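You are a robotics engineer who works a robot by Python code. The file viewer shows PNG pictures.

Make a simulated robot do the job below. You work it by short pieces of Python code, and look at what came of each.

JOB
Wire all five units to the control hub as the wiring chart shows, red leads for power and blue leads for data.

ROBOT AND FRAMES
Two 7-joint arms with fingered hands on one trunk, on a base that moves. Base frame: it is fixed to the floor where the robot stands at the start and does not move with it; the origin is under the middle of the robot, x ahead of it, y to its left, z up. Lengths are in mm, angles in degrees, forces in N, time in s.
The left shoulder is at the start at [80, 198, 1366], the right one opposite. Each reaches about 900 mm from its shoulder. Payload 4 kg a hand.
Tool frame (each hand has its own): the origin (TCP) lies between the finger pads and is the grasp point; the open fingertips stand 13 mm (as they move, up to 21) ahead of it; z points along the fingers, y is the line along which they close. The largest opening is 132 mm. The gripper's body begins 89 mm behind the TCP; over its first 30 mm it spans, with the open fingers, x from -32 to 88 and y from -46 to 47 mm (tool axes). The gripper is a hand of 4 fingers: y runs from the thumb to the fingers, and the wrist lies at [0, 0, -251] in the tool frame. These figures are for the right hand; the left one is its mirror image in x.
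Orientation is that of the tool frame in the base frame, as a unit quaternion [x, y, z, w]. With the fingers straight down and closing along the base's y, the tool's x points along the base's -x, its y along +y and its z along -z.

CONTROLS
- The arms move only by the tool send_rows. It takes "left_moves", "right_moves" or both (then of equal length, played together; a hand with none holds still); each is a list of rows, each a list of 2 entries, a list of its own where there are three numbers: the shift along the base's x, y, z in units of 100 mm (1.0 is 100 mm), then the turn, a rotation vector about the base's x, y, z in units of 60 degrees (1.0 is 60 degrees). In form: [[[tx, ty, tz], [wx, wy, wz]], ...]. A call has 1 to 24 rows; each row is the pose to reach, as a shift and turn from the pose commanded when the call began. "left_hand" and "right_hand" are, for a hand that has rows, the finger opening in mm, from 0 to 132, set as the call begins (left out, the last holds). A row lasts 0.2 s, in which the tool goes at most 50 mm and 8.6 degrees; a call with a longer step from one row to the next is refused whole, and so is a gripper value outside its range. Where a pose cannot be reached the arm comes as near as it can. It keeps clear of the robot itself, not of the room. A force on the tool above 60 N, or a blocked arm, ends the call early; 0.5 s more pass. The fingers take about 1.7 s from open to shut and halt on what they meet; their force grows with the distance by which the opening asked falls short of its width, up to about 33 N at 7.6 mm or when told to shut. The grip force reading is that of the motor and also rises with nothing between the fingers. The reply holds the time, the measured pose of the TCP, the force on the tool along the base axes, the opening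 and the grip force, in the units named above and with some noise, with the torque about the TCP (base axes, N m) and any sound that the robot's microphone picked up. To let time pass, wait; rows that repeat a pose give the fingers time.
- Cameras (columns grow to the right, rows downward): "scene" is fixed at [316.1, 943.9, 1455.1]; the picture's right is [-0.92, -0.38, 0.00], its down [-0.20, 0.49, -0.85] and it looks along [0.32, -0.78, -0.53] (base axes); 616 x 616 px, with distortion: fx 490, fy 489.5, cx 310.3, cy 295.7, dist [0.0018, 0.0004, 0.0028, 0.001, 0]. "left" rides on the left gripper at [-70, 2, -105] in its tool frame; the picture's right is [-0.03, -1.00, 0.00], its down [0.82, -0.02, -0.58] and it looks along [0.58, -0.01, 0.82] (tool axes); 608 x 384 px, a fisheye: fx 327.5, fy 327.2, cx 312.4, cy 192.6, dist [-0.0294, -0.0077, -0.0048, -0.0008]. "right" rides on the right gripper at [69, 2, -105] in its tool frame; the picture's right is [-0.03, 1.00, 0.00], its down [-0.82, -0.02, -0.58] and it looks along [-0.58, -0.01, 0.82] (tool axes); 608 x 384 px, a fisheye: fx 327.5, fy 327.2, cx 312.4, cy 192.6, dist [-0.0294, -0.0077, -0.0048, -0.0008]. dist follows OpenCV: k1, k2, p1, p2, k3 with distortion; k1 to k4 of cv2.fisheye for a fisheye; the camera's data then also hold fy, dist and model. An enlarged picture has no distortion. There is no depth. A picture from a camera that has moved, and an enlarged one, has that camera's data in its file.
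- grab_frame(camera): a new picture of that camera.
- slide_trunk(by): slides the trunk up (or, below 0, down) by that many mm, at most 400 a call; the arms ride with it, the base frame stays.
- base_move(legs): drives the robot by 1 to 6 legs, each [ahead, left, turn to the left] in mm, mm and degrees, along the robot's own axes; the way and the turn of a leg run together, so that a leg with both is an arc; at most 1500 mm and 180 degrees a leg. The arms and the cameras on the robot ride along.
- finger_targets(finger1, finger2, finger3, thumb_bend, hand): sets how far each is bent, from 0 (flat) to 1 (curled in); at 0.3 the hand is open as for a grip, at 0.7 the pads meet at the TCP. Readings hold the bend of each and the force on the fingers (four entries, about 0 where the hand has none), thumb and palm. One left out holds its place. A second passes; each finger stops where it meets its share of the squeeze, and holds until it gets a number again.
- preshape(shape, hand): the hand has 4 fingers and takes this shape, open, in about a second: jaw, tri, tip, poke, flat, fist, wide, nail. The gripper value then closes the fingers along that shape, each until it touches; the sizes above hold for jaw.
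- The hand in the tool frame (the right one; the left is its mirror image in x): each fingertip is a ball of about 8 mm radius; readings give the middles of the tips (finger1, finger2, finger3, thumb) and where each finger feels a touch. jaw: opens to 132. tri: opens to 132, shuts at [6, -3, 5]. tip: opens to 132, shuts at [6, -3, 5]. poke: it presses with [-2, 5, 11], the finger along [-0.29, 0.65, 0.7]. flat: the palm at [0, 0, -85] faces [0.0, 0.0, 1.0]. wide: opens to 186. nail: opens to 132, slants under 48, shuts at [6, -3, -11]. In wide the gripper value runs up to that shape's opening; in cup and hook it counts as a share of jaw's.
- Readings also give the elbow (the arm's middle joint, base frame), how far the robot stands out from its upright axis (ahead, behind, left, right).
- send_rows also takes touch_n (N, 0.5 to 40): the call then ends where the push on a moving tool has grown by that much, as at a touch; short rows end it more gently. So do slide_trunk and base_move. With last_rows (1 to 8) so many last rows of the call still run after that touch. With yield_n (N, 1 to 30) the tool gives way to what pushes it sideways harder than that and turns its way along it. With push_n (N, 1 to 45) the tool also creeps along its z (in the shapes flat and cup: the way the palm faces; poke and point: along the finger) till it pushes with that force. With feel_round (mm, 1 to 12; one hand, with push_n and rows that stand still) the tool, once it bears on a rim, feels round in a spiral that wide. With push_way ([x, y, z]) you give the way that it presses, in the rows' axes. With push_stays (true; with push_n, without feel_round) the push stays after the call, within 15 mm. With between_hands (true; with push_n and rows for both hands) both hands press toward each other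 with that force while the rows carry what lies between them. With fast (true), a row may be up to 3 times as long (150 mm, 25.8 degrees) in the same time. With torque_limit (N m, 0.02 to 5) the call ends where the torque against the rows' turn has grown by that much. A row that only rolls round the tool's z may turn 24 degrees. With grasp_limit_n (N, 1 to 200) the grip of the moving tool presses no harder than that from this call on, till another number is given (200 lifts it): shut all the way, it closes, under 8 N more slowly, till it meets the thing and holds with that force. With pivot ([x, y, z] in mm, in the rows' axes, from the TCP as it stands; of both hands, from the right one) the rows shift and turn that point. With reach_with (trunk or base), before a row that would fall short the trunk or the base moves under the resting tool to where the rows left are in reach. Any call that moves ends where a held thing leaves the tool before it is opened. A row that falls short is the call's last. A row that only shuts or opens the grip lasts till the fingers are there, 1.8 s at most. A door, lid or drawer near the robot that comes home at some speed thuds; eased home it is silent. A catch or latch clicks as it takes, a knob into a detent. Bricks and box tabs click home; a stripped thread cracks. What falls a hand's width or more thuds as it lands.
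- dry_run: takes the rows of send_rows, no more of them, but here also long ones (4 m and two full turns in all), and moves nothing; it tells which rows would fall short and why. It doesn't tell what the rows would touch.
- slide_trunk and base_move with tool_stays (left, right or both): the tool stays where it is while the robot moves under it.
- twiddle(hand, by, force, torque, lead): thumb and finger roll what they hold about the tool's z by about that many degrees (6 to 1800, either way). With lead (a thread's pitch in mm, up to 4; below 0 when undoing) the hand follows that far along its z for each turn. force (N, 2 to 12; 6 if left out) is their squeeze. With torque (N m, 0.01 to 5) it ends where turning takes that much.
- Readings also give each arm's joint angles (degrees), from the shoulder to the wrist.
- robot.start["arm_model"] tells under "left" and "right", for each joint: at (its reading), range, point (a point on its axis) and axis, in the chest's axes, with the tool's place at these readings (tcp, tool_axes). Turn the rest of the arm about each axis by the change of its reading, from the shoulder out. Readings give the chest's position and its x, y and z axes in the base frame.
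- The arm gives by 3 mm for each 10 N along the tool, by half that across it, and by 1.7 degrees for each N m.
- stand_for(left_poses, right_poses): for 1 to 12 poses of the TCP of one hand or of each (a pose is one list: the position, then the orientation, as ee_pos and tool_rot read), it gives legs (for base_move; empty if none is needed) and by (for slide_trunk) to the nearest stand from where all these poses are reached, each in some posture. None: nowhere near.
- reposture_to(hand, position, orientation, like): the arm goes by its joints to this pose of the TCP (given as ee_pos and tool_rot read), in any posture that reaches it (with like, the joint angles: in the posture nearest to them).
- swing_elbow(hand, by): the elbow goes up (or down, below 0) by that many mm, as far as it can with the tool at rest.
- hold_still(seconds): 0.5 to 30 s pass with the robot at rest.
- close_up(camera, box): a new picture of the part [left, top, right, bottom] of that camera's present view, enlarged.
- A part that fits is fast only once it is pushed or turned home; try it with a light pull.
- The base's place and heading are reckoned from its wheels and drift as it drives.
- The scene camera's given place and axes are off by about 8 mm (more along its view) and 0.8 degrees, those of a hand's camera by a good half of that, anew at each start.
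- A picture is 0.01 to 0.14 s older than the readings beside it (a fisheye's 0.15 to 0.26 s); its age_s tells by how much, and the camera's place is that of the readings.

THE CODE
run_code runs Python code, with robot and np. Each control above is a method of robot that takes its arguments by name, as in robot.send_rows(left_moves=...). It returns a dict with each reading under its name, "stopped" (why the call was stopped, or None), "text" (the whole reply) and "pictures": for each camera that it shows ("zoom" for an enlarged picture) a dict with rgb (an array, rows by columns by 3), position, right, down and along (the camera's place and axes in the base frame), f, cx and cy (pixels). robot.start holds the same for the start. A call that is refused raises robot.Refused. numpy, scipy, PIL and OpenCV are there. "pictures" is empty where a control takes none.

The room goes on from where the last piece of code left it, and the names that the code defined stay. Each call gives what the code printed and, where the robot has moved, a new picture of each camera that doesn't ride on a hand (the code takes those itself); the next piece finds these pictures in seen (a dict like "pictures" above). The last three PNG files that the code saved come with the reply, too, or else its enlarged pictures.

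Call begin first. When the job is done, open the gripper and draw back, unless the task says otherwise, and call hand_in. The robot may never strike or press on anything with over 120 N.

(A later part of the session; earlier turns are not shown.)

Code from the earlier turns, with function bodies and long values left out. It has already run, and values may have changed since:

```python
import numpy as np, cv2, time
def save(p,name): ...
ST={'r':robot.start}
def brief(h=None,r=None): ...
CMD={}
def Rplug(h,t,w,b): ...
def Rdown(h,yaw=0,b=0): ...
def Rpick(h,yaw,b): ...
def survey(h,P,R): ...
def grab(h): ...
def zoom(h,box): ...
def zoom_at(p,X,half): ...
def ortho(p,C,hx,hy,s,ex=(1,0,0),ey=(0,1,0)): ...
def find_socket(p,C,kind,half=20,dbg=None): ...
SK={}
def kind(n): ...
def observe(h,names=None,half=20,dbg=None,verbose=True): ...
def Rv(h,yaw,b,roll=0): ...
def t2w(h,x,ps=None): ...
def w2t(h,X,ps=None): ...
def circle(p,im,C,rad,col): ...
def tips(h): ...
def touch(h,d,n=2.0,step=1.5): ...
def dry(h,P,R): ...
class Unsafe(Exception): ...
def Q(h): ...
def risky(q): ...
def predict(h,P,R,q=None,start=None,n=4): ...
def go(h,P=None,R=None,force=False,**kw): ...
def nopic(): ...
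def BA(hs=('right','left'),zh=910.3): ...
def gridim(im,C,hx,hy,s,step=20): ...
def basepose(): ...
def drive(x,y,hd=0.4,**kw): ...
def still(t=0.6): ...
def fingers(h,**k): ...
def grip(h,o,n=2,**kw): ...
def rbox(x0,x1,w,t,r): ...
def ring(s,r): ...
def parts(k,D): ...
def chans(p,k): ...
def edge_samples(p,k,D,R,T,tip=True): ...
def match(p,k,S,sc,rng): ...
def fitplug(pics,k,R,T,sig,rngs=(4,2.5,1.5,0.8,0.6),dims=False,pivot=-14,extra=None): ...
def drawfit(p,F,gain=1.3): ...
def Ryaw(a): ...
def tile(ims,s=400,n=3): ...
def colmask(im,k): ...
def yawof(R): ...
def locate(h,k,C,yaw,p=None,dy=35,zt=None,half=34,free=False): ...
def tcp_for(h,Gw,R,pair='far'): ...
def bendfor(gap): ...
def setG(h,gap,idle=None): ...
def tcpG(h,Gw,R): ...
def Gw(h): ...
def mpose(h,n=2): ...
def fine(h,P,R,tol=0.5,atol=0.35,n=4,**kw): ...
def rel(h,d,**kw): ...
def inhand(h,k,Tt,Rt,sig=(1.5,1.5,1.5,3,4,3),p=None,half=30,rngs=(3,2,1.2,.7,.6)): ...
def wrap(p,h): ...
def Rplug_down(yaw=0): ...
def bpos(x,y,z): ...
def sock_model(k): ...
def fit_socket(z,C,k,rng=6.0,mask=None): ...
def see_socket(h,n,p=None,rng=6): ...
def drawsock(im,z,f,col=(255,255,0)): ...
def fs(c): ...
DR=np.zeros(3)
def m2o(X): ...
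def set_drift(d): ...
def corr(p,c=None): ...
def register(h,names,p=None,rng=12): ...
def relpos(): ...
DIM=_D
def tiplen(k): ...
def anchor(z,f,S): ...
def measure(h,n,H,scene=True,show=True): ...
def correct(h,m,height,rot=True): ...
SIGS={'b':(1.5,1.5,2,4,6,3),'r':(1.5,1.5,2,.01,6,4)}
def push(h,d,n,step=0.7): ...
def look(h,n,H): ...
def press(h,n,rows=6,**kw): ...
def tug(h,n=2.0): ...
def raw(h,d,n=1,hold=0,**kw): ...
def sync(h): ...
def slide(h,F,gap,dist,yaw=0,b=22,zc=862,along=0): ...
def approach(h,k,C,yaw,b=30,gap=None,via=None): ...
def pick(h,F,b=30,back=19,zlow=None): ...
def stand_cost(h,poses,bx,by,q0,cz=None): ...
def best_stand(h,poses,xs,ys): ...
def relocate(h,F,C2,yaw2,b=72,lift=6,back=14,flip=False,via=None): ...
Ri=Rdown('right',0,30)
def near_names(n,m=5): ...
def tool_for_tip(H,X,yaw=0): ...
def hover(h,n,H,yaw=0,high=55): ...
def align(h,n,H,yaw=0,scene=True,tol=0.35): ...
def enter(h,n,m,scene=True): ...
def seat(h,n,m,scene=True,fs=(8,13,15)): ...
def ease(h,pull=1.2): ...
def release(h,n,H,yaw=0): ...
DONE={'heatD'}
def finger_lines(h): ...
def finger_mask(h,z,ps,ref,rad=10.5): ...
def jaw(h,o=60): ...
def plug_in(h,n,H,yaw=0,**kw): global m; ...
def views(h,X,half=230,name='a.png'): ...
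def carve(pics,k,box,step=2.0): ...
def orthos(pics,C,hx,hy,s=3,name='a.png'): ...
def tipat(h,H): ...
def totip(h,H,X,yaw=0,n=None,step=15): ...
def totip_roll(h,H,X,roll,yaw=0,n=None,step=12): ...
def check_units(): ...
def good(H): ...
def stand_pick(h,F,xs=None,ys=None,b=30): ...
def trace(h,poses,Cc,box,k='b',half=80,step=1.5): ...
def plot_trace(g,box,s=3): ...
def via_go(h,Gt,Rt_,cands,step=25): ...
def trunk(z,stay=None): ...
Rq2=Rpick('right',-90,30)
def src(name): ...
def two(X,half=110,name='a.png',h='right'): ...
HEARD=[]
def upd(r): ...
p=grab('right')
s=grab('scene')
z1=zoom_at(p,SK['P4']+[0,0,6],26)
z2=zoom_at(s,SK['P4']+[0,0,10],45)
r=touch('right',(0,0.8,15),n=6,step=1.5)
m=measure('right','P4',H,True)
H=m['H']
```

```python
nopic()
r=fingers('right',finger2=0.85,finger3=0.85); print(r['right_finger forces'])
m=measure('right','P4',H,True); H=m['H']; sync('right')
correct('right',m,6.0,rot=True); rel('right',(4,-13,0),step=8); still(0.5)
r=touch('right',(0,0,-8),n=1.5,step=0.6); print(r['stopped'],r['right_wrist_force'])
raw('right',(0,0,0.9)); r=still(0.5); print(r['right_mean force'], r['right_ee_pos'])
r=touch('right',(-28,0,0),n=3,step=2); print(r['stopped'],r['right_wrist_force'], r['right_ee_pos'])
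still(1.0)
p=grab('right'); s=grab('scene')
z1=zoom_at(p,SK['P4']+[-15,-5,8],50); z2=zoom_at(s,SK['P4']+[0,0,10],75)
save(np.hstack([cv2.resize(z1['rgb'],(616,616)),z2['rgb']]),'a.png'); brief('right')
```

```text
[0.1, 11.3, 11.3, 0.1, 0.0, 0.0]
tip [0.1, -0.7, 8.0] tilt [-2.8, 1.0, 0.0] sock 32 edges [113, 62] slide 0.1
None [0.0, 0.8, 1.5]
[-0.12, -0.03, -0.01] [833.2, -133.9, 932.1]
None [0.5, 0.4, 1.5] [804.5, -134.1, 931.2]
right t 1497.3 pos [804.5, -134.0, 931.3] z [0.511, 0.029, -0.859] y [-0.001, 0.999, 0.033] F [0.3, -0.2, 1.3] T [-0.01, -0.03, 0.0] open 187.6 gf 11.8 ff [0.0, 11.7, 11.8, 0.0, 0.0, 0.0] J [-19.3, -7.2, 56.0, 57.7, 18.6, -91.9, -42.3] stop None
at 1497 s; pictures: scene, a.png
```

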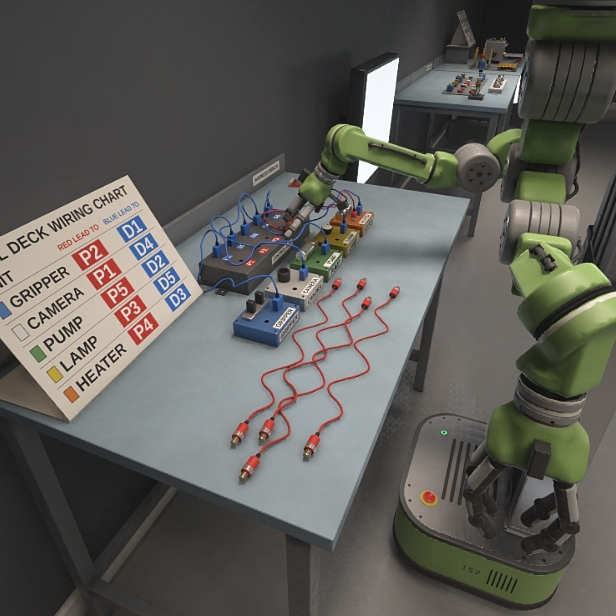

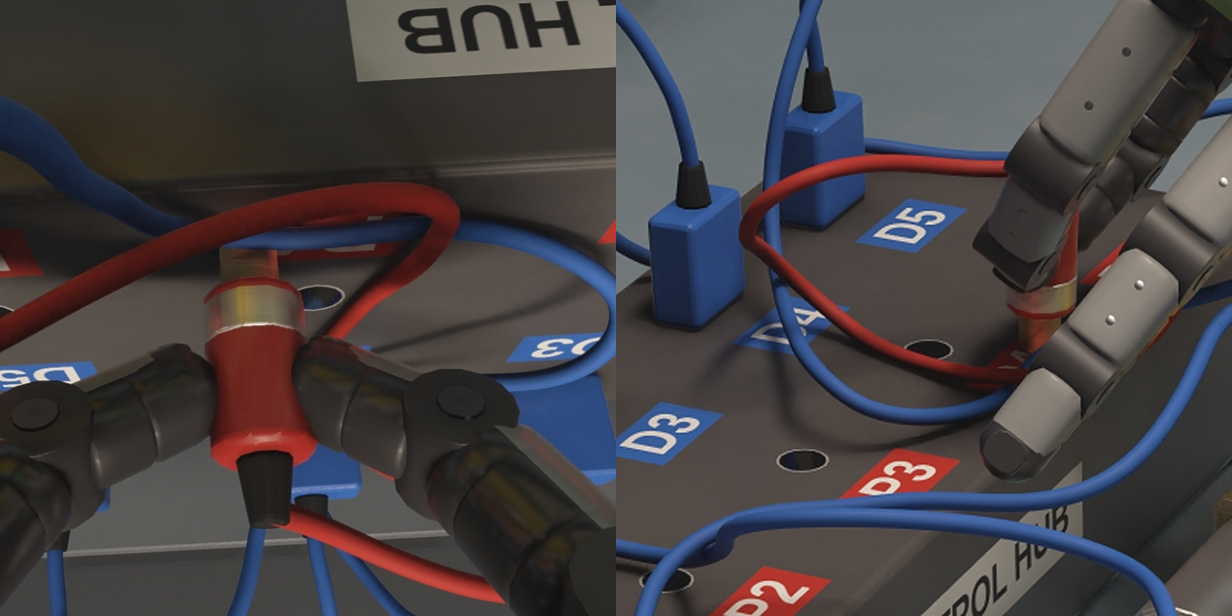

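```python
nopic()
raw('right',(0,0,0.7))
r=touch('right',(-10,0,0),n=3,step=2); print(r['stopped'],r['right_wrist_force'], r['right_ee_pos'])
still(1.5)
r=touch('right',(22,10,0.3),n=3,step=2); print(r['stopped'],r['right_wrist_force'], r['right_ee_pos'])
r=touch('right',(12,22,0.3),n=3,step=2); print(r['stopped'],r['right_wrist_force'], r['right_ee_pos'])
still(1.0)
r=touch('right',(2,-18,4),n=3,step=2); print(r['stopped'],r['right_wrist_force'], r['right_ee_pos'])
still(1.0)
p=grab('right'); s=grab('scene')
z1=zoom_at(p,SK['P4']+[-5,0,8],50); z2=zoom_at(s,SK['P4']+[0,0,10],75)
m=measure('right','P4',H,True)
save(np.hstack([cv2.resize(z1['rgb'],(616,616)),z2['rgb']]),'b.png'); brief('right')
```

```text
None [0.3, 0.6, 0.4] [795.8, -132.2, 930.1]
None [0.3, 0.7, -0.1] [817.5, -121.6, 931.9]
None [0.8, 0.3, 0.0] [829.0, -100.4, 932.2]
None [0.0, 0.5, -0.5] [830.4, -118.8, 938.2]
tip [1.3, 0.8, 5.1] tilt [-0.5, -1.6, -0.0] sock 46 edges [109, 56] slide -0.0
right t 1511.6 pos [830.3, -118.6, 938.0] z [0.509, 0.029, -0.86] y [-0.001, 0.999, 0.033] F [0.1, 0.6, 0.1] T [0.02, -0.03, -0.02] open 187.6 gf 11.3 ff [0.1, 11.6, 11.6, 0.0, 0.1, 0.0] J [-19.8, 0.2, 53.3, 52.0, 17.8, -90.8, -42.1] stop None
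at 1512 s; pictures: scene, a.png, b.png
```

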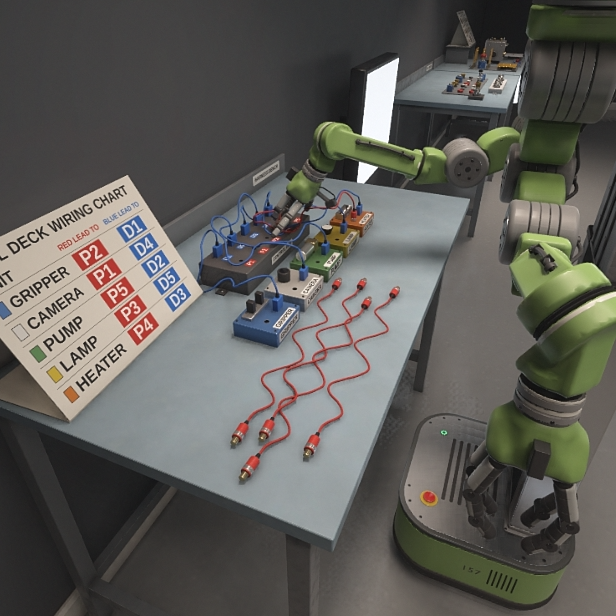

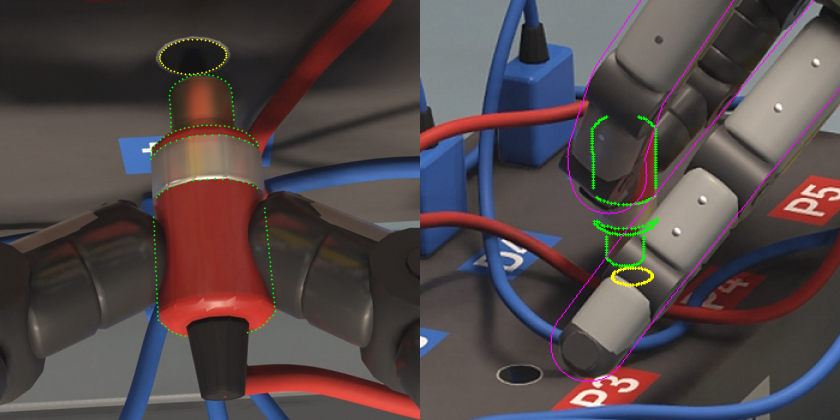

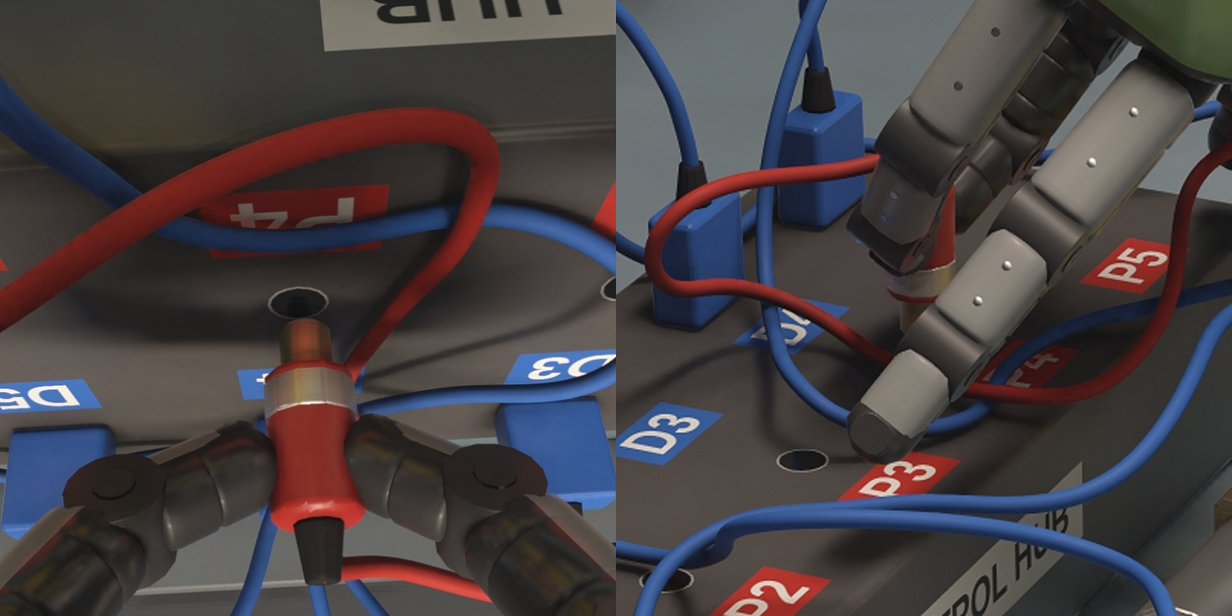

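```python
nopic()
m=align('right','P4',m['H'],0,first=False)
m=enter('right','P4',m)
H=seat('right','P4',m)
```

```text
tip [1.3, 0.9, 5.1] tilt [-0.5, -1.7, -0.0] sock 46 edges [109, 56] slide 0.2
tip [0.2, -0.0, 4.2] tilt [-0.4, 0.5, 0.0] sock 39 edges [111, 39] slide -0.2
down True [-0.5, 0.4, 1.0]
press 3 None [ 0.3  0.2 -0.4] [-0.2, 0.6, 2.7] [0.1, 12.0, 12.0, 0.0] []
tip [-0.1, 0.1, -2.9] tilt [-0.3, 1.8, 0.0] sock 31 edges [103, 36] slide -1.0
press 8 [0.4, 0.1, 7.3] [] None
tip [-0.0, 0.1, -5.9] tilt [-1.0, 1.1, 0.0] sock 32 edges [93, 43] slide -1.2
press 13 [0.1, 0.0, 12.7] [] None
tip [0.1, 0.0, -8.2] tilt [-1.7, -0.9, -0.0] sock 24 edges [99, 21] slide -3.3
HEARD 1525.5 heard: snap
press 15 [-3.5, 0.5, 14.9] ['heard: snap'] None
inhand G@ [-14.1   3.6  -0.9] b 28.5 side -1.7 dx [ 0.5 -0.2 -0.3 -0.   0.2 -2.3  0. ] fit 85 85 0.04
shoulder above top [-1.1 -0.3  1.6]
at 1525 s; pictures: scene, a.png
```

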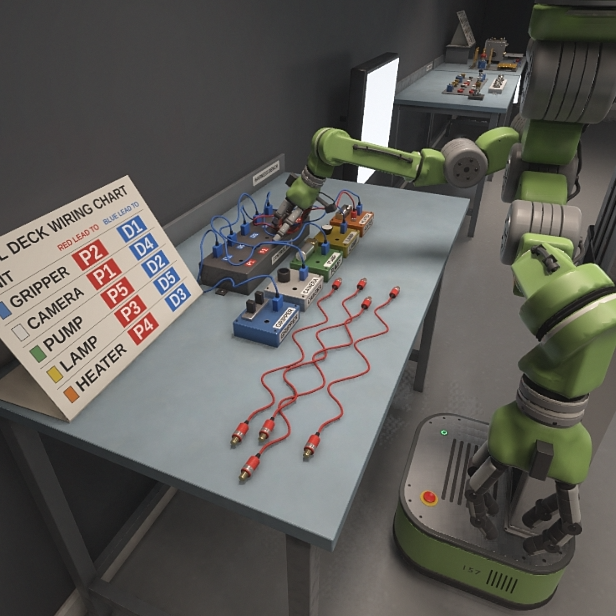

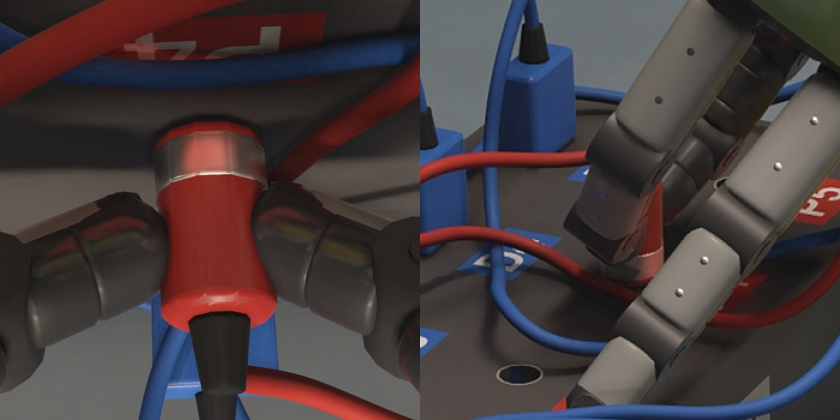

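```python
nopic()
release('right','P4',H,0)
brief('right')
p=grab('right'); s=grab('scene')
z2=zoom_at(s,SK['P4']+[0,0,10],55); z3=zoom_at(s,SK['heatP']+[0,0,10],55)
save(np.hstack([z2['rgb'],z3['rgb']]),'b.png')
```

```text
ease [(14.56, 920.8), (10.17, 921.0), (5.33, 923.0), (2.46, 921.5), (-1.12, 922.9), (-2.29, 924.3)]
inhand G@ [-16.7   3.9  -0.8] b 29.2 side 0.5 dx [ 2.4 -0.3 -0.2  0.  -0.6 -2.2  0. ] fit 85 85 0.04
shoulder above top [-0.8  0.9  1.7]
right t 1538.4 pos [779.3, -122.3, 1025.1] z [0.48, 0.036, -0.876] y [-0.0, 0.999, 0.041] F [0.1, 0.3, -0.5] T [0.03, -0.02, 0.02] open 186.7 gf 0.0 ff [0.0, 0.0, 0.1, 0.0, 0.1, 0.1] J [-21.4, -10.3, 70.6, 59.0, 27.8, -111.7, -33.0] stop None
at 1538 s; pictures: scene, a.png, b.png
```

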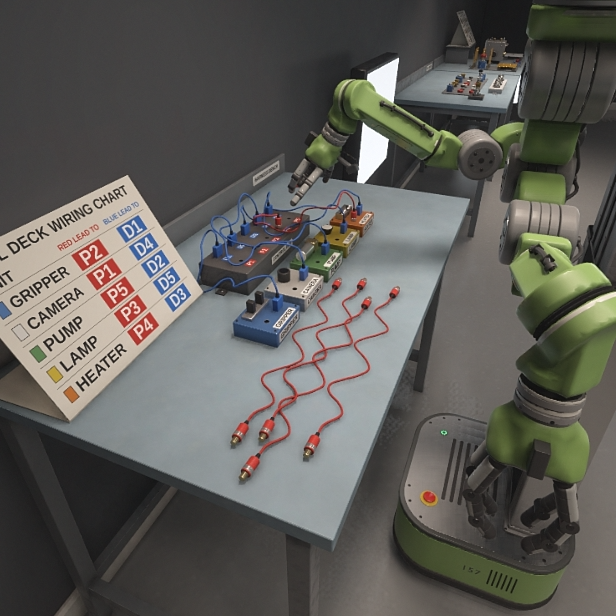

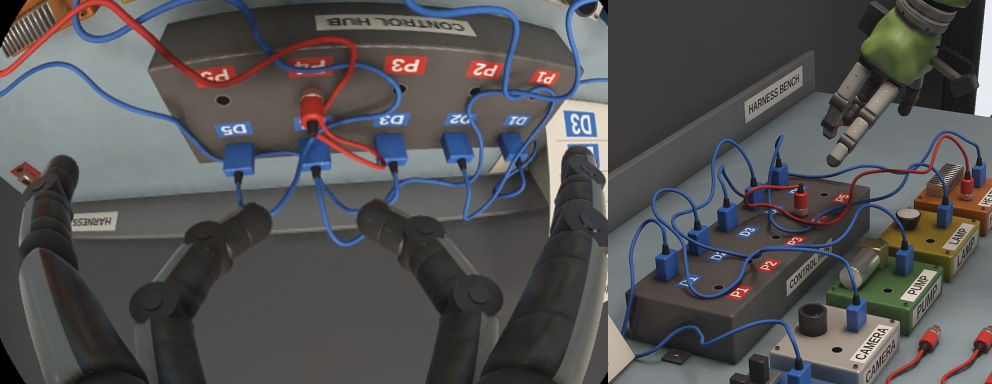

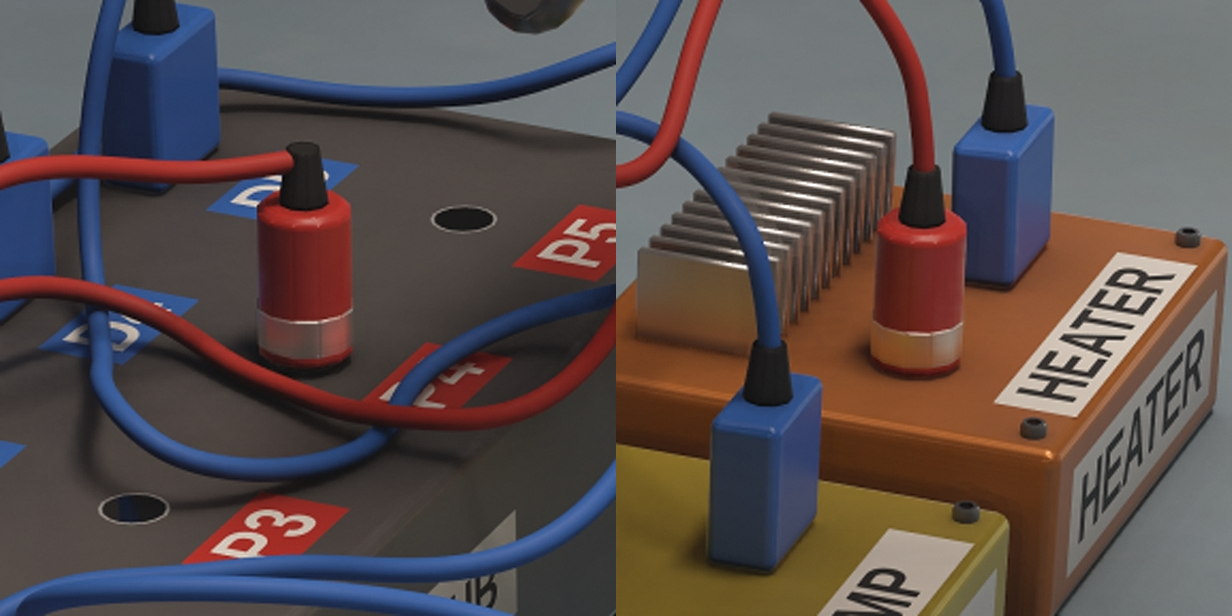

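```python
nopic()
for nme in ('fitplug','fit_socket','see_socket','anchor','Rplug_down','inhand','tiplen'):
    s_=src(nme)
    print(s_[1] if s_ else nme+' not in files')
print(DIM['r'])
```

```text
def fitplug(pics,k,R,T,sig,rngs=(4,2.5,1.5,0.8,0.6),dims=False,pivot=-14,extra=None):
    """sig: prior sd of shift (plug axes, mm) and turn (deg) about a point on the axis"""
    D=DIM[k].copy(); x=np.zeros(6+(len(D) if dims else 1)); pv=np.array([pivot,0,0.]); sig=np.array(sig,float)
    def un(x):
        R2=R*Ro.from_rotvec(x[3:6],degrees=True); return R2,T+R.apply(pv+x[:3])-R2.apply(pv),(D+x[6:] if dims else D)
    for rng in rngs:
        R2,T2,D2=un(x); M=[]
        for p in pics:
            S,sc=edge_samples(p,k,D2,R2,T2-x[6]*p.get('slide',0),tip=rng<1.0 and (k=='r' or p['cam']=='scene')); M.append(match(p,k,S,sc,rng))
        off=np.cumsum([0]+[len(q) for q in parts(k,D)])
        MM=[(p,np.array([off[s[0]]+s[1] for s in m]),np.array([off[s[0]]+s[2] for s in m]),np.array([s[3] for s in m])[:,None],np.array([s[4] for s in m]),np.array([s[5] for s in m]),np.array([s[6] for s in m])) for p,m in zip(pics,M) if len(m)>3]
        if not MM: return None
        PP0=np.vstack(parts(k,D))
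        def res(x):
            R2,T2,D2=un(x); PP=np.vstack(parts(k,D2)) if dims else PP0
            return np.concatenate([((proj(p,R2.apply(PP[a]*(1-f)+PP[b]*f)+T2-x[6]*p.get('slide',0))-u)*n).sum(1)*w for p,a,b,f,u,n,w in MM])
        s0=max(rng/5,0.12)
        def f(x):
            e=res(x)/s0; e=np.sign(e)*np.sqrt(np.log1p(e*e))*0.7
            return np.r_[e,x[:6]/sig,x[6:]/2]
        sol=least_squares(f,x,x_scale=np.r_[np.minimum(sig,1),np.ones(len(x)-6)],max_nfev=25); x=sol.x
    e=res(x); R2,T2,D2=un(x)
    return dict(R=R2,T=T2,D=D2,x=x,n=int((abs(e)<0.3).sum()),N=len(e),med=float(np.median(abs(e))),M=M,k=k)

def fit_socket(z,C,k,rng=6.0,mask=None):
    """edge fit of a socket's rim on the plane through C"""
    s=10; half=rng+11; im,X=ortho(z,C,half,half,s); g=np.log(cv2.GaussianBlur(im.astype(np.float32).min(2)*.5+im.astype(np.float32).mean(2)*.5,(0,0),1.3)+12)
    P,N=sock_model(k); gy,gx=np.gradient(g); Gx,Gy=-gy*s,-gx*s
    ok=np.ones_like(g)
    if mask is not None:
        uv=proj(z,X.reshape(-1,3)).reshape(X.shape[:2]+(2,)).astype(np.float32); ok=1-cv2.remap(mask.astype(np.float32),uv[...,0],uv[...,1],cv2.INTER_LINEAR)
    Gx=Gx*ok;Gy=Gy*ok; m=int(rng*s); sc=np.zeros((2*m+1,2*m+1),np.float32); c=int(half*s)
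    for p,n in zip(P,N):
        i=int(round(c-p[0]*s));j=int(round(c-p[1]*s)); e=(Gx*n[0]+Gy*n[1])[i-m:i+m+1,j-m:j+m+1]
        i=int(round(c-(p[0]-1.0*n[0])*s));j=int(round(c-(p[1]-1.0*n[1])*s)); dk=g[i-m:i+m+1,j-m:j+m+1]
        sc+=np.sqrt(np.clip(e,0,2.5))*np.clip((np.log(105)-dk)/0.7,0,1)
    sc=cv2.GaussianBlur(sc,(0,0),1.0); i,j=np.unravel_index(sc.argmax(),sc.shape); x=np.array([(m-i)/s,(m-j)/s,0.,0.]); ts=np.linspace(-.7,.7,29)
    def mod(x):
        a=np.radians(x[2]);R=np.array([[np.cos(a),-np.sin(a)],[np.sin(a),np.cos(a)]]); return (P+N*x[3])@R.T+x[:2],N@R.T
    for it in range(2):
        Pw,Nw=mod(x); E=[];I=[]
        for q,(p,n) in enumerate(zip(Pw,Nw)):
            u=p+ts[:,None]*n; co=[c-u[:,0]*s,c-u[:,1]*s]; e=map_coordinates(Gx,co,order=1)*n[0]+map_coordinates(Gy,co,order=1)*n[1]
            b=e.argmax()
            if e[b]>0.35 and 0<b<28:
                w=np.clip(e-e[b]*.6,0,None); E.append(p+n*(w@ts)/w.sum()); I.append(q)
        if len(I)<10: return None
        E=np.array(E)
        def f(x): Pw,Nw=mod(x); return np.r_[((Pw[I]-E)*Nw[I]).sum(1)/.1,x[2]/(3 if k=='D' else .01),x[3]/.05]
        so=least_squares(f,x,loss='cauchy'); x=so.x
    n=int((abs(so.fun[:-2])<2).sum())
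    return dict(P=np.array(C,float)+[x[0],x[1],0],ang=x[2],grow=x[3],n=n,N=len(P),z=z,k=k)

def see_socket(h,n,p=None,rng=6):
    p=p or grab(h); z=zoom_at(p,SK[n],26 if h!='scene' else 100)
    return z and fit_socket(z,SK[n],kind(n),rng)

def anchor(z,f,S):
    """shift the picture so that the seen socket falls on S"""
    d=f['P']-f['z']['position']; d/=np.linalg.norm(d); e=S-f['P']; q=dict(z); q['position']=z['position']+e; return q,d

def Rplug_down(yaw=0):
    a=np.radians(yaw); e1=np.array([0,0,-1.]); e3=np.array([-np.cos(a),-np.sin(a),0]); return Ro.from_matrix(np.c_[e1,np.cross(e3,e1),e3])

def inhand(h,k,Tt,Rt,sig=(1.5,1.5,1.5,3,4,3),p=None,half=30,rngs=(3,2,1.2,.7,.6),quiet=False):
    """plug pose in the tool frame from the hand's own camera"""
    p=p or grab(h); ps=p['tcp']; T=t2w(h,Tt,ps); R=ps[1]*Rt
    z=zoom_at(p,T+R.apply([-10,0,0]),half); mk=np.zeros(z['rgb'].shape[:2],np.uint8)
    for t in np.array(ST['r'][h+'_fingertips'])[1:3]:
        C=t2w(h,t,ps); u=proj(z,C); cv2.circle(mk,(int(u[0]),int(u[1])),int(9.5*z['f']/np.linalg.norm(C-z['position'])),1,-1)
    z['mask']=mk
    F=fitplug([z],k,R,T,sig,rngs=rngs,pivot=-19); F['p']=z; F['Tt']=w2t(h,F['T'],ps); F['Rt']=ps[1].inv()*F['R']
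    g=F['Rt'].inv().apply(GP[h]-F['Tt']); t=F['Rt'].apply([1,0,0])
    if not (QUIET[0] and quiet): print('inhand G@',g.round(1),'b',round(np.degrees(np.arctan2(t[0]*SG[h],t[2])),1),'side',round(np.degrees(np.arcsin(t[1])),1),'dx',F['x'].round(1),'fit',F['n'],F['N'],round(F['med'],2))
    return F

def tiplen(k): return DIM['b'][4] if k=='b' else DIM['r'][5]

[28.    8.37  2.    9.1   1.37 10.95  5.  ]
at 1538 s; pictures: none, as the robot has not moved
```

```python
nopic()
def height(n,anch,cam='scene',p=None,half=None):
    k='r' if kind(n)=='P' else 'b'
    p=p or grab(cam); half=half or (100 if cam=='scene' else 30)
    z=zoom_at(p,SK[n]+[0,0,14],half); es=[]
    for a in anch:
        f=see_socket(cam,a,p,6)
        if f and f['n']>=30: es.append(SK[a]-f['P'])
    e=np.mean(es,0); q=dict(z); q['position']=z['position']+e
    F=fitplug([q],k,Rplug_down(DR[2]),SK[n]+[0,0,0.5],[3,.15,.15,.01 if k=='r' else 2,1,1],rngs=(2.5,1.5,.9,.7),pivot=0)
    print(n,cam,'shoulder above top',(F['T']-SK[n]).round(2),'tilt',F['x'][3:6].round(1),'fit',F['n'],F['N'],'anchors',np.round(es,1).tolist())
    return drawfit(q,F)
ims=[height('P4',['P3','P5']),height('heatP',['lampP']),height('P4',['P5'],'right'),height('D5',['P5']),height('lampD',['lampP'])]
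save(tile(ims[:3],450),'a.png')
```

```text
P4 scene shoulder above top [-0.03 -0.03  1.65] tilt [-0.   0.1 -1.7] fit 114 145 anchors [[0.0, 0.0, 0.0], [-0.1, 0.2, 0.0]]
heatP scene shoulder above top [0.04 0.   0.01] tilt [ 0.  -0.5 -0.2] fit 80 117 anchors [[-0.2, -0.0, 0.0]]
P4 right shoulder above top [ 0.04 -0.06  1.01] tilt [-0.  -0.8 -1.3] fit 113 116 anchors [[1.3, 0.1, 0.0]]
D5 scene shoulder above top [ 0.22  0.12 -0.29] tilt [ 2.1 -0.5  0.3] fit 61 91 anchors [[-0.1, 0.2, 0.0]]
lampD scene shoulder above top [ 0.01 -0.01 -0.12] tilt [-1.2  0.1 -0.3] fit 133 134 anchors [[-0.2, 0.0, 0.0]]
at 1538 s; pictures: a.png
```

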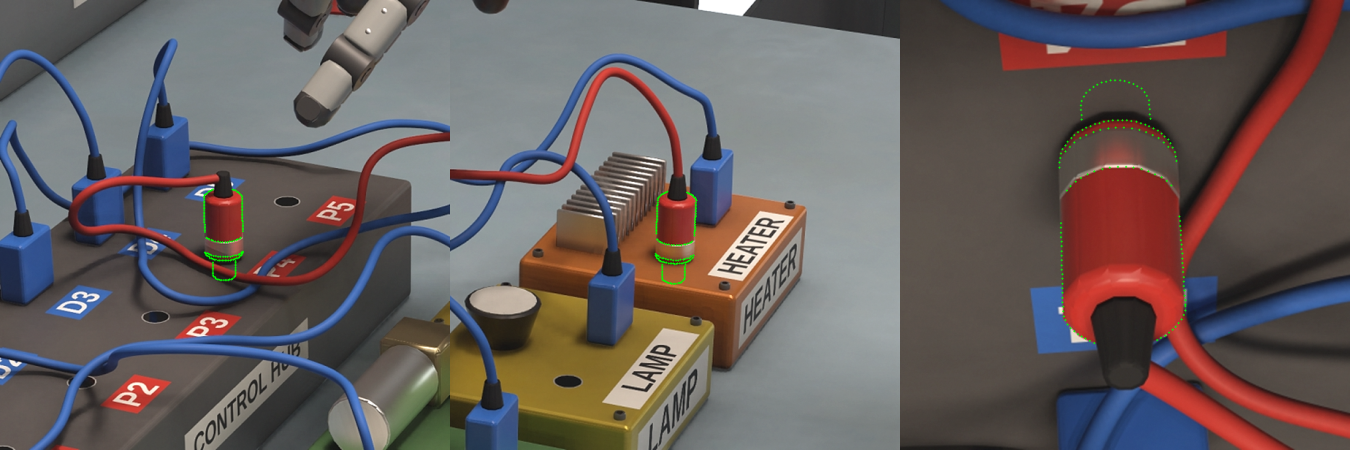

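```python
nopic()
sync('right')
go('right',tcpG('right',SK['P4']+[-4,0,75],Ri),Ri,step=20); setG('right',24); sync('right')
go('right',tcpG('right',SK['P4']+[0,0,42],Ri),Ri,step=10); still(0.5)
p=grab('right'); ps=p['tcp']
Hs=inhand('right','r',w2t('right',SK['P4']+[0,0,1.5],ps),ps[1].inv()*Rplug_down(0),sig=SIGS['r'],p=p)
print(Hs['T']-SK['P4'], Gw('right')-SK['P4'])
s=grab('scene'); z2=zoom_at(s,SK['P4']+[0,0,25],60)
save(np.hstack([cv2.resize(drawfit(Hs['p'],Hs),(616,616)),z2['rgb']]),'a.png'); brief('right')
```

```text
inhand G@ [-40.8  -1.8   1.7] b 31.4 side 1.4 dx [ 0.2  1.6 -1.3  0.  -1.1 -1.4  0. ] fit 120 129 0.04
[ 0.91 -1.14  1.27] [-2.43  1.18 43.12]
right t 1543.3 pos [828.1, -117.2, 948.5] z [0.504, -0.003, -0.864] y [0.004, 1.0, -0.001] F [-0.8, -0.4, 0.1] T [0.01, 0.0, 0.0] open 186.7 gf 0.1 ff [0.0, 0.0, 0.0, 0.0, 0.0, 0.0] J [-20.9, 0.5, 55.3, 50.7, 17.0, -93.6, -40.4] stop None
at 1543 s; pictures: scene, a.png
```

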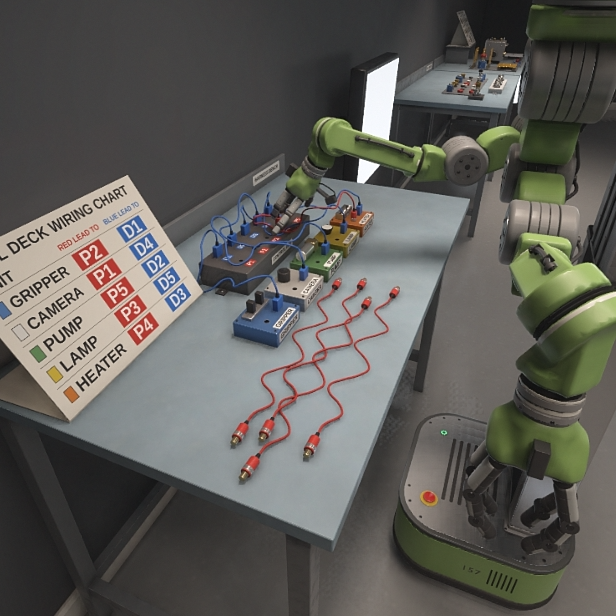

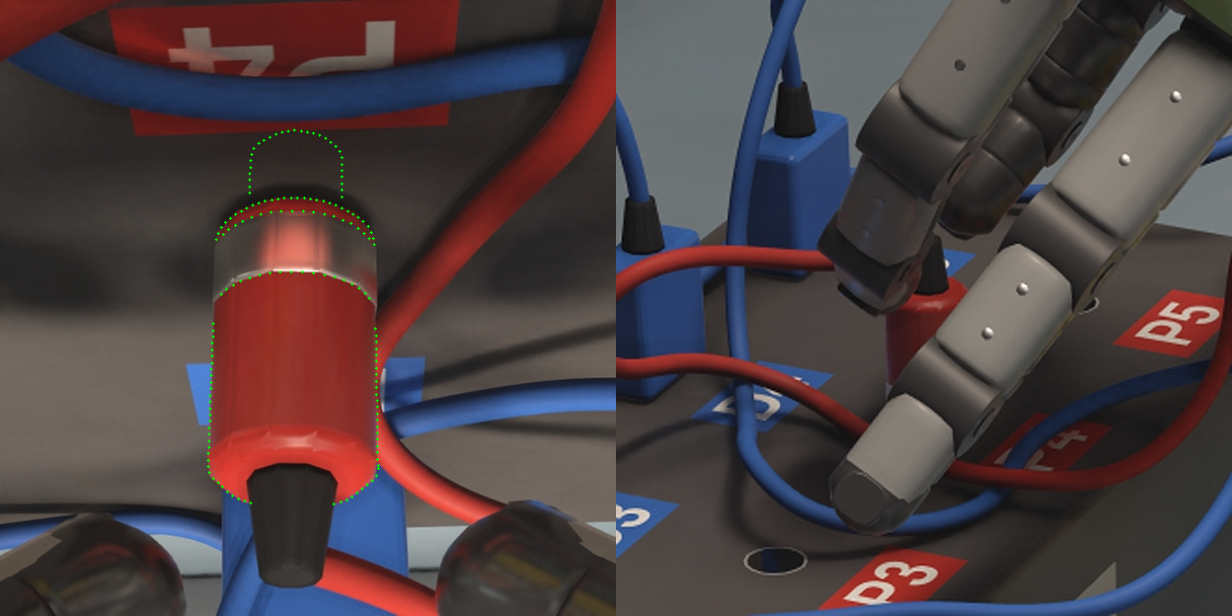

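```python
nopic()
rel('right',(1.7,-1.8,-2.5)); r=setG('right',6); r=still(0.5); print(r['right_finger forces'],r['right_fingertips'][1:3])
r=touch('right',(0,0,-6),n=2.5,step=0.6); print(r['stopped'],r['right_wrist_force'],r['right_ee_pos'])
for f in (8,14,19):
    r=press('right',f,10); r=still(0.5); print(r['right_mean force'],r['right_fingertips'][1:3],r['right_finger forces'])
    p=grab('right'); ps=p['tcp']
    Hs=inhand('right','r',w2t('right',SK['P4']+[0.9,-1.1,1.0],ps),ps[1].inv()*Rplug_down(0),sig=SIGS['r'],p=p); print(Hs['T']-SK['P4'])
s=grab('scene'); z2=zoom_at(s,SK['P4']+[0,0,25],60)
save(np.hstack([cv2.resize(drawfit(Hs['p'],Hs),(616,616)),z2['rgb']]),'a.png'); brief('right')
```

```text
[0.0, 0.0, 0.0, 0.1, 0.0, 0.0] [[-18.1, 12.0, 4.3], [-18.5, -12.6, 5.4]]
stopped in row 10 (right hand): the force on the tool changed by as much as was asked; the commanded pose now lies on the row's line, as far along as the tool got [0.2, -0.2, 0.6] [832.8, -120.2, 940.8]
press 8 None [ 0.3 -0.2 -5.3] [0.3, -0.1, 3.5] [0.1, 3.9, 2.2, 0.0] []
[-0.95, 0.46, 6.17] [[-17.5, 13.2, 5.3], [-17.3, -9.1, 3.3]] [0.1, 6.7, 3.3, 0.1, 0.1, 0.0]
inhand G@ [-32.1   3.3  -1.3] b 32.0 side -1.9 dx [ 2.1 -3.4  1.  -0.  -1.3  1.3  0. ] fit 111 116 0.05
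[-0.56  1.9  -1.05]
press 14 stopped in row 6 (right hand): the held thing left the tool; the commanded pose is now the measured one [1.3 3.4 1. ] [-1.8, 1.2, 6.8] [0.0, 7.4, 3.0, 0.1] ['stopped in row 6 (right hand): the held thing left the tool; the commanded pose is now the measured one']
[-1.44, -2.0, 5.32] [[-17.9, 16.8, 3.9], [-19.0, -6.3, 3.2]] [0.1, 0.9, 6.9, 0.1, 0.0, 0.0]
inhand G@ [-29.5   2.8  -3.1] b 32.6 side -2.4 dx [-0.2 -0.4  0.9 -0.  -1.3  1.8  0. ] fit 108 109 0.03
[-0.39 -1.24  1.19]
press 19 None [  1.6   3.2 -19.3] [1.0, -0.2, 18.6] [0.7, 5.2, 3.8, 0.1] []
[1.55, -2.38, 16.51] [[-18.1, 15.0, 4.8], [-18.0, -11.2, 5.7]] [0.5, 5.0, 17.0, 0.0, 0.6, 0.0]
inhand G@ [-11.2   1.2  -5.8] b 31.6 side -0.3 dx [ 1.4  0.8  3.1  0.   0.6 -0.   0. ] fit 98 101 0.06
[-2.01 -1.88 -0.4 ]
right t 1556.6 pos [834.9, -119.5, 916.1] z [0.532, 0.004, -0.847] y [0.004, 1.0, 0.007] F [1.4, -3.7, 15.3] T [-0.17, -0.23, -0.11] open 190.7 gf 11.6 ff [0.5, 5.0, 17.0, 0.0, 0.6, 0.0] J [-20.6, 1.4, 50.5, 49.7, 13.1, -85.1, -42.8] stop None
at 1557 s; pictures: scene, a.png
```

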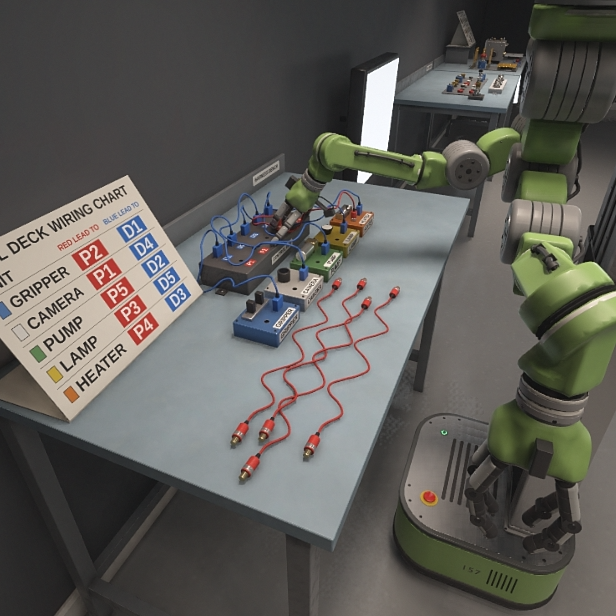

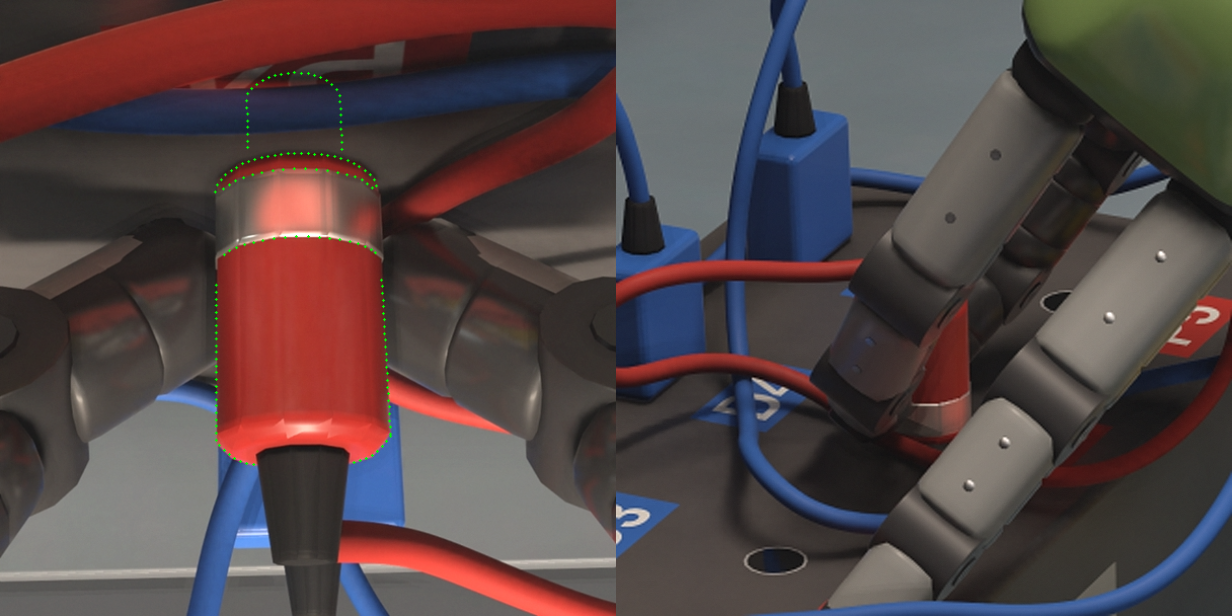

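```python
nopic()
raw('right',(0,0,4)); r=still(0.5); print(r['right_mean force'])
raw('right',(0,0,3)); r=still(0.5); print(r['right_mean force'])
setG('right',28); sync('right')
for d in ([-3,0,20],[-25,0,40]):
    r=touch('right',d,n=3,step=4); print(r['stopped'])
still(0.6)
ims=[height('P4',['P3','P5']),height('P4',['P5'],'right')]
save(tile(ims,500),'a.png'); brief('right')
```

```text
[3.15, 0.54, 12.14]
[2.63, -0.57, 7.0]
stopped in row 1 (right hand): the force on the tool changed by as much as was asked; the commanded pose now lies on the row's line, as far along as the tool got
None
P4 scene shoulder above top [-0.11 -0.07 -0.07] tilt [-0.   1.2 -1.2] fit 78 109 anchors [[0.1, 0.0, 0.0]]
P4 right shoulder above top [ 0.19 -0.37 -0.64] tilt [ 0.   0.2 -1.6] fit 123 131 anchors [[1.1, -0.0, 0.0]]
right t 1565.0 pos [812.1, -119.5, 959.6] z [0.518, -0.009, -0.855] y [-0.014, 1.0, -0.018] F [-0.1, 0.2, 0.2] T [0.02, -0.03, 0.03] open 188.4 gf 0.1 ff [0.0, 0.1, 0.0, 0.0, 0.1, 0.0] J [-21.9, -4.5, 58.9, 54.6, 16.8, -96.0, -40.3] stop None
at 1565 s; pictures: scene, a.png
```

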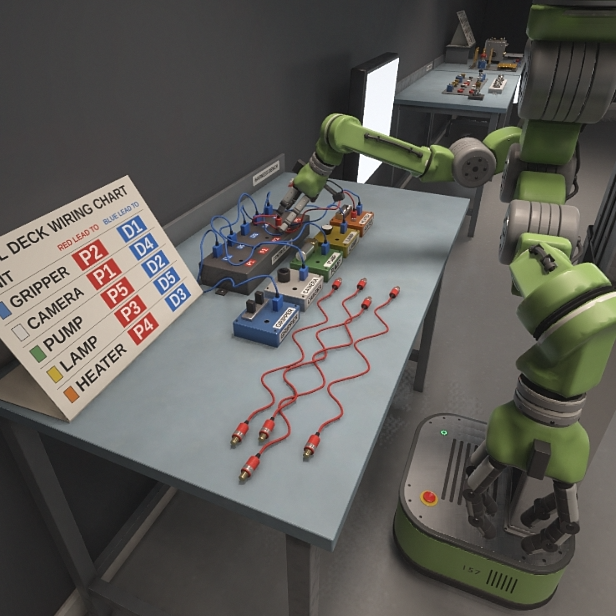

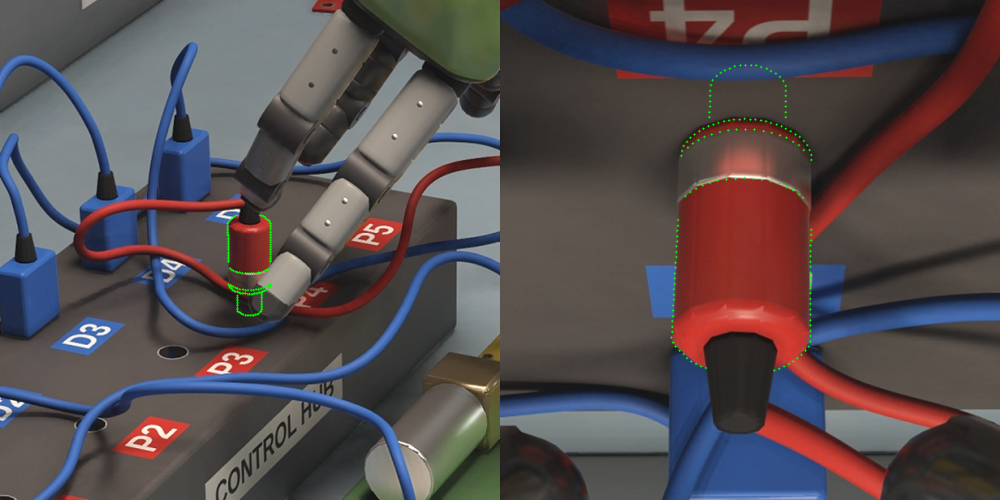

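```python
nopic()
DONE.add('P4')
sync('right')
for d in ([-25,0,40],[-30,0,40]):
    r=touch('right',d,n=3,step=5); print(r['stopped'])
sync('right'); go('right',tcpG('right',[720,-130,1060],Ri),Ri,step=25)
s=grab('scene')
C=np.array([600,120,852.]); im=ortho(s,C,200,470,1.5)
im=im[0] if isinstance(im,tuple) else im
z=zoom_at(s,np.array([560,200,860.]),260)
save(z['rgb'],'a.png')
Fs={}
for nm,c,y in (('R4i',(497,-10),-90),('R3i',(548,50),-90),('R2i',(580,-20),-90),('R1i',(632,5),-90),('R4o',(505,465),90),('R3o',(572,530),90),('R2o',(583,460),90),('R1o',(618,485),90)):
    try: Fs[nm]=locate('scene','r',c,y,s,dy=35,half=100 if nm[-1]=='i' else 70)
    except Exception as e: print(nm,e)
print(sorted(DONE))
```

```text
None
None
plug r C [499.2  -7.9 858.2] yaw -94.1 fit 101 122 0.17 score 0.53
plug r C [544.6  61.  858.2] yaw -90.0 fit 97 124 0.16 score 0.53
plug r C [579.5 -13.2 858.2] yaw -90.1 fit 92 121 0.16 score 0.53
plug r C [633.8   9.6 858.2] yaw -87.3 fit 95 122 0.18 score 0.53
plug r C [502.6 470.8 858.2] yaw 89.9 fit 133 153 0.09 score 0.57
plug r C [570.  543.5 858.2] yaw 87.0 fit 148 164 0.08 score 0.53
plug r C [580.7 470.2 858.2] yaw 95.0 fit 132 153 0.08 score 0.55
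plug r C [616.1 492.9 858.2] yaw 92.6 fit 139 158 0.07 score 0.57
['D1', 'D2', 'D3', 'D4', 'D5', 'P4', 'camD', 'gripD', 'heatD', 'heatP', 'lampD', 'pumpD']
at 1572 s; pictures: scene, a.png
```

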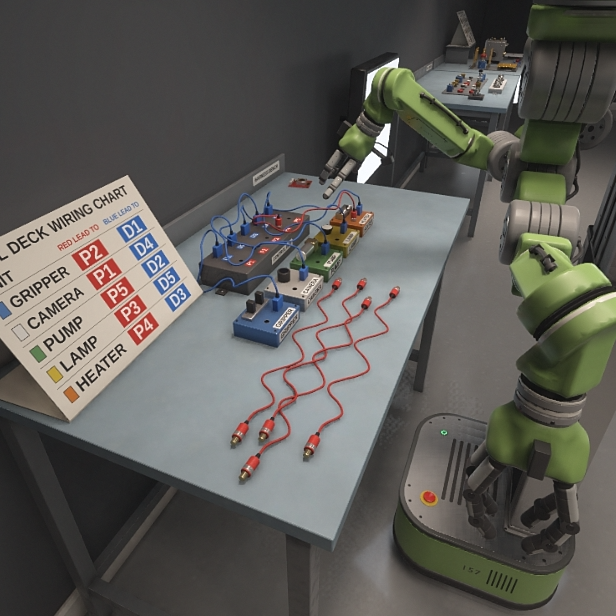

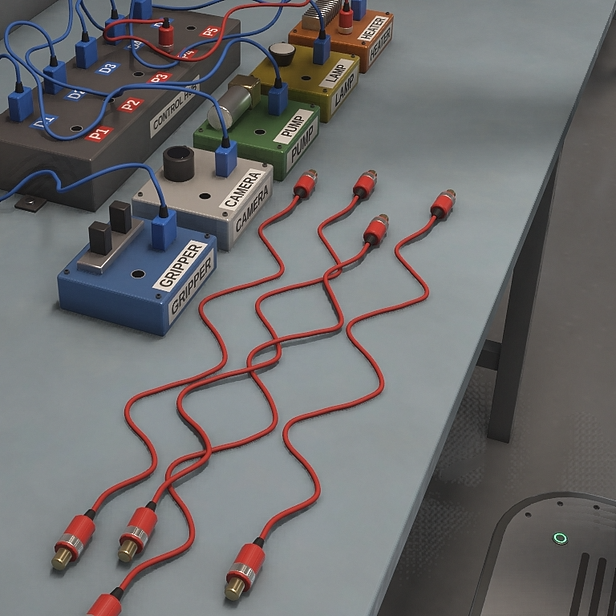

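```python
nopic()
F=Fs['R4i']
o=stand_pick('right',F); print(o[:3])
def seat(h,n,m,scene=True,fs=(8,13,15)):
    H=m['H']; snap=False; n0=len(HEARD)
    def sn(): return any('snap' in l or 'click' in l for t,l in HEARD[n0:])
    for f in fs:
        dx=np.zeros(3)
        if m: dx=np.clip(np.array([-m['w'][1],m['w'][0],0])*0.35,-1,1)
        r=upd(robot.send_rows(**{h+'_moves':[[(dx/100).tolist(),[0,0,0]]]*(8 if f<10 else 10)},push_n=f,push_way=[0,0,-1])); CMD.pop(h,None)
        print('press',f,r[h+'_wrist_force'],r[h+'_finger forces'][:4],r['stopped'])
        if sn(): break
        m=measure(h,n,H,scene)
        if sn(): break
        if m:
            H=m['H']
            if np.abs(m['w']).max()>7: raise Unsafe('tilting')
    if sn():
        r=upd(robot.send_rows(**{h+'_moves':[[[0,0,0],[0,0,0]]]*6},push_n=12,push_way=[0,0,-1])); CMD.pop(h,None)
        print('home',r[h+'_wrist_force'],r[h+'_finger forces'][:4],r['stopped'])
    H=look(h,n,H)
    if not sn(): raise Unsafe('no snap')
    DONE.add(n); return H
```

```text
7.0 60 302.2807144401752 [[-15, -21, 65, 46, -8, -135, -120], [-15, -17, 60, 38, -12, -127, -117]]
7.3 0 302.2807144401752 [[-13, -4, 56, 37, -11, -131, -123], [-13, 0, 50, 29, -15, -122, -119]]
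(np.float64(6.953990442470828), 60, np.float64(302.2807144401752))
at 1572 s; pictures: none, as the robot has not moved
```

```python
nopic()
drive(70,-60); drive(45,300)
trunk(1400,'right')
sync('right'); brief('right')
Rp=Rpick('right',F['yaw'],30)
via_go('right',np.r_[F['C'][:2]+[0,10],960],Rp,[(np.array([540,150,1020.]),Rpick('right',-50,60)),(np.array([540,120,1000.]),Rpick('right',-80,55)),(np.array([540,150,1000.]),Rq2)])
brief('right')
F=approach('right','r',F['C'],F['yaw'],gap=26); brief('right')
```

```text
base [74.4, -59.1, 1.2] None
base [41.2, 299.5, 1.3] None
chest [40.4, 300.6, 1393.0] None
right t 1579.0 pos [554.4, 271.4, 1056.2] z [0.5, 0.01, -0.866] y [-0.01, 1.0, 0.006] F [0.3, -0.1, -0.4] T [0.01, 0.02, -0.04] open 188.4 gf 0.1 ff [0.0, 0.0, 0.1, 0.1, 0.0, 0.1] J [-27.0, -31.7, 78.2, 71.9, 22.7, -111.2, -29.2] stop None
[ 540.  150. 1020.] True 11
right t 1587.2 pos [497.0, -1.9, 979.8] z [-0.057, -0.865, -0.498] y [-0.998, 0.068, -0.004] F [0.5, -0.1, -0.1] T [0.02, -0.04, -0.01] open 188.4 gf 0.0 ff [0.1, 0.0, 0.1, 0.1, 0.1, 0.1] J [-14.4, -13.2, 51.4, 55.8, -5.7, -140.0, -119.3] stop None
plug r C [497.2 -10.5 858.2] yaw -93.9 fit 161 164 0.07 score 0.72
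right t 1589.7 pos [498.1, -7.7, 932.8] z [-0.058, -0.864, -0.5] y [-0.998, 0.068, -0.002] F [0.3, -0.4, -0.7] T [0.01, 0.0, -0.01] open 186.4 gf 0.0 ff [0.0, 0.0, 0.0, 0.0, 0.0, 0.1] J [-13.5, -10.2, 45.7, 51.3, -9.6, -132.0, -119.0] stop None
at 1590 s; pictures: scene, a.png
```

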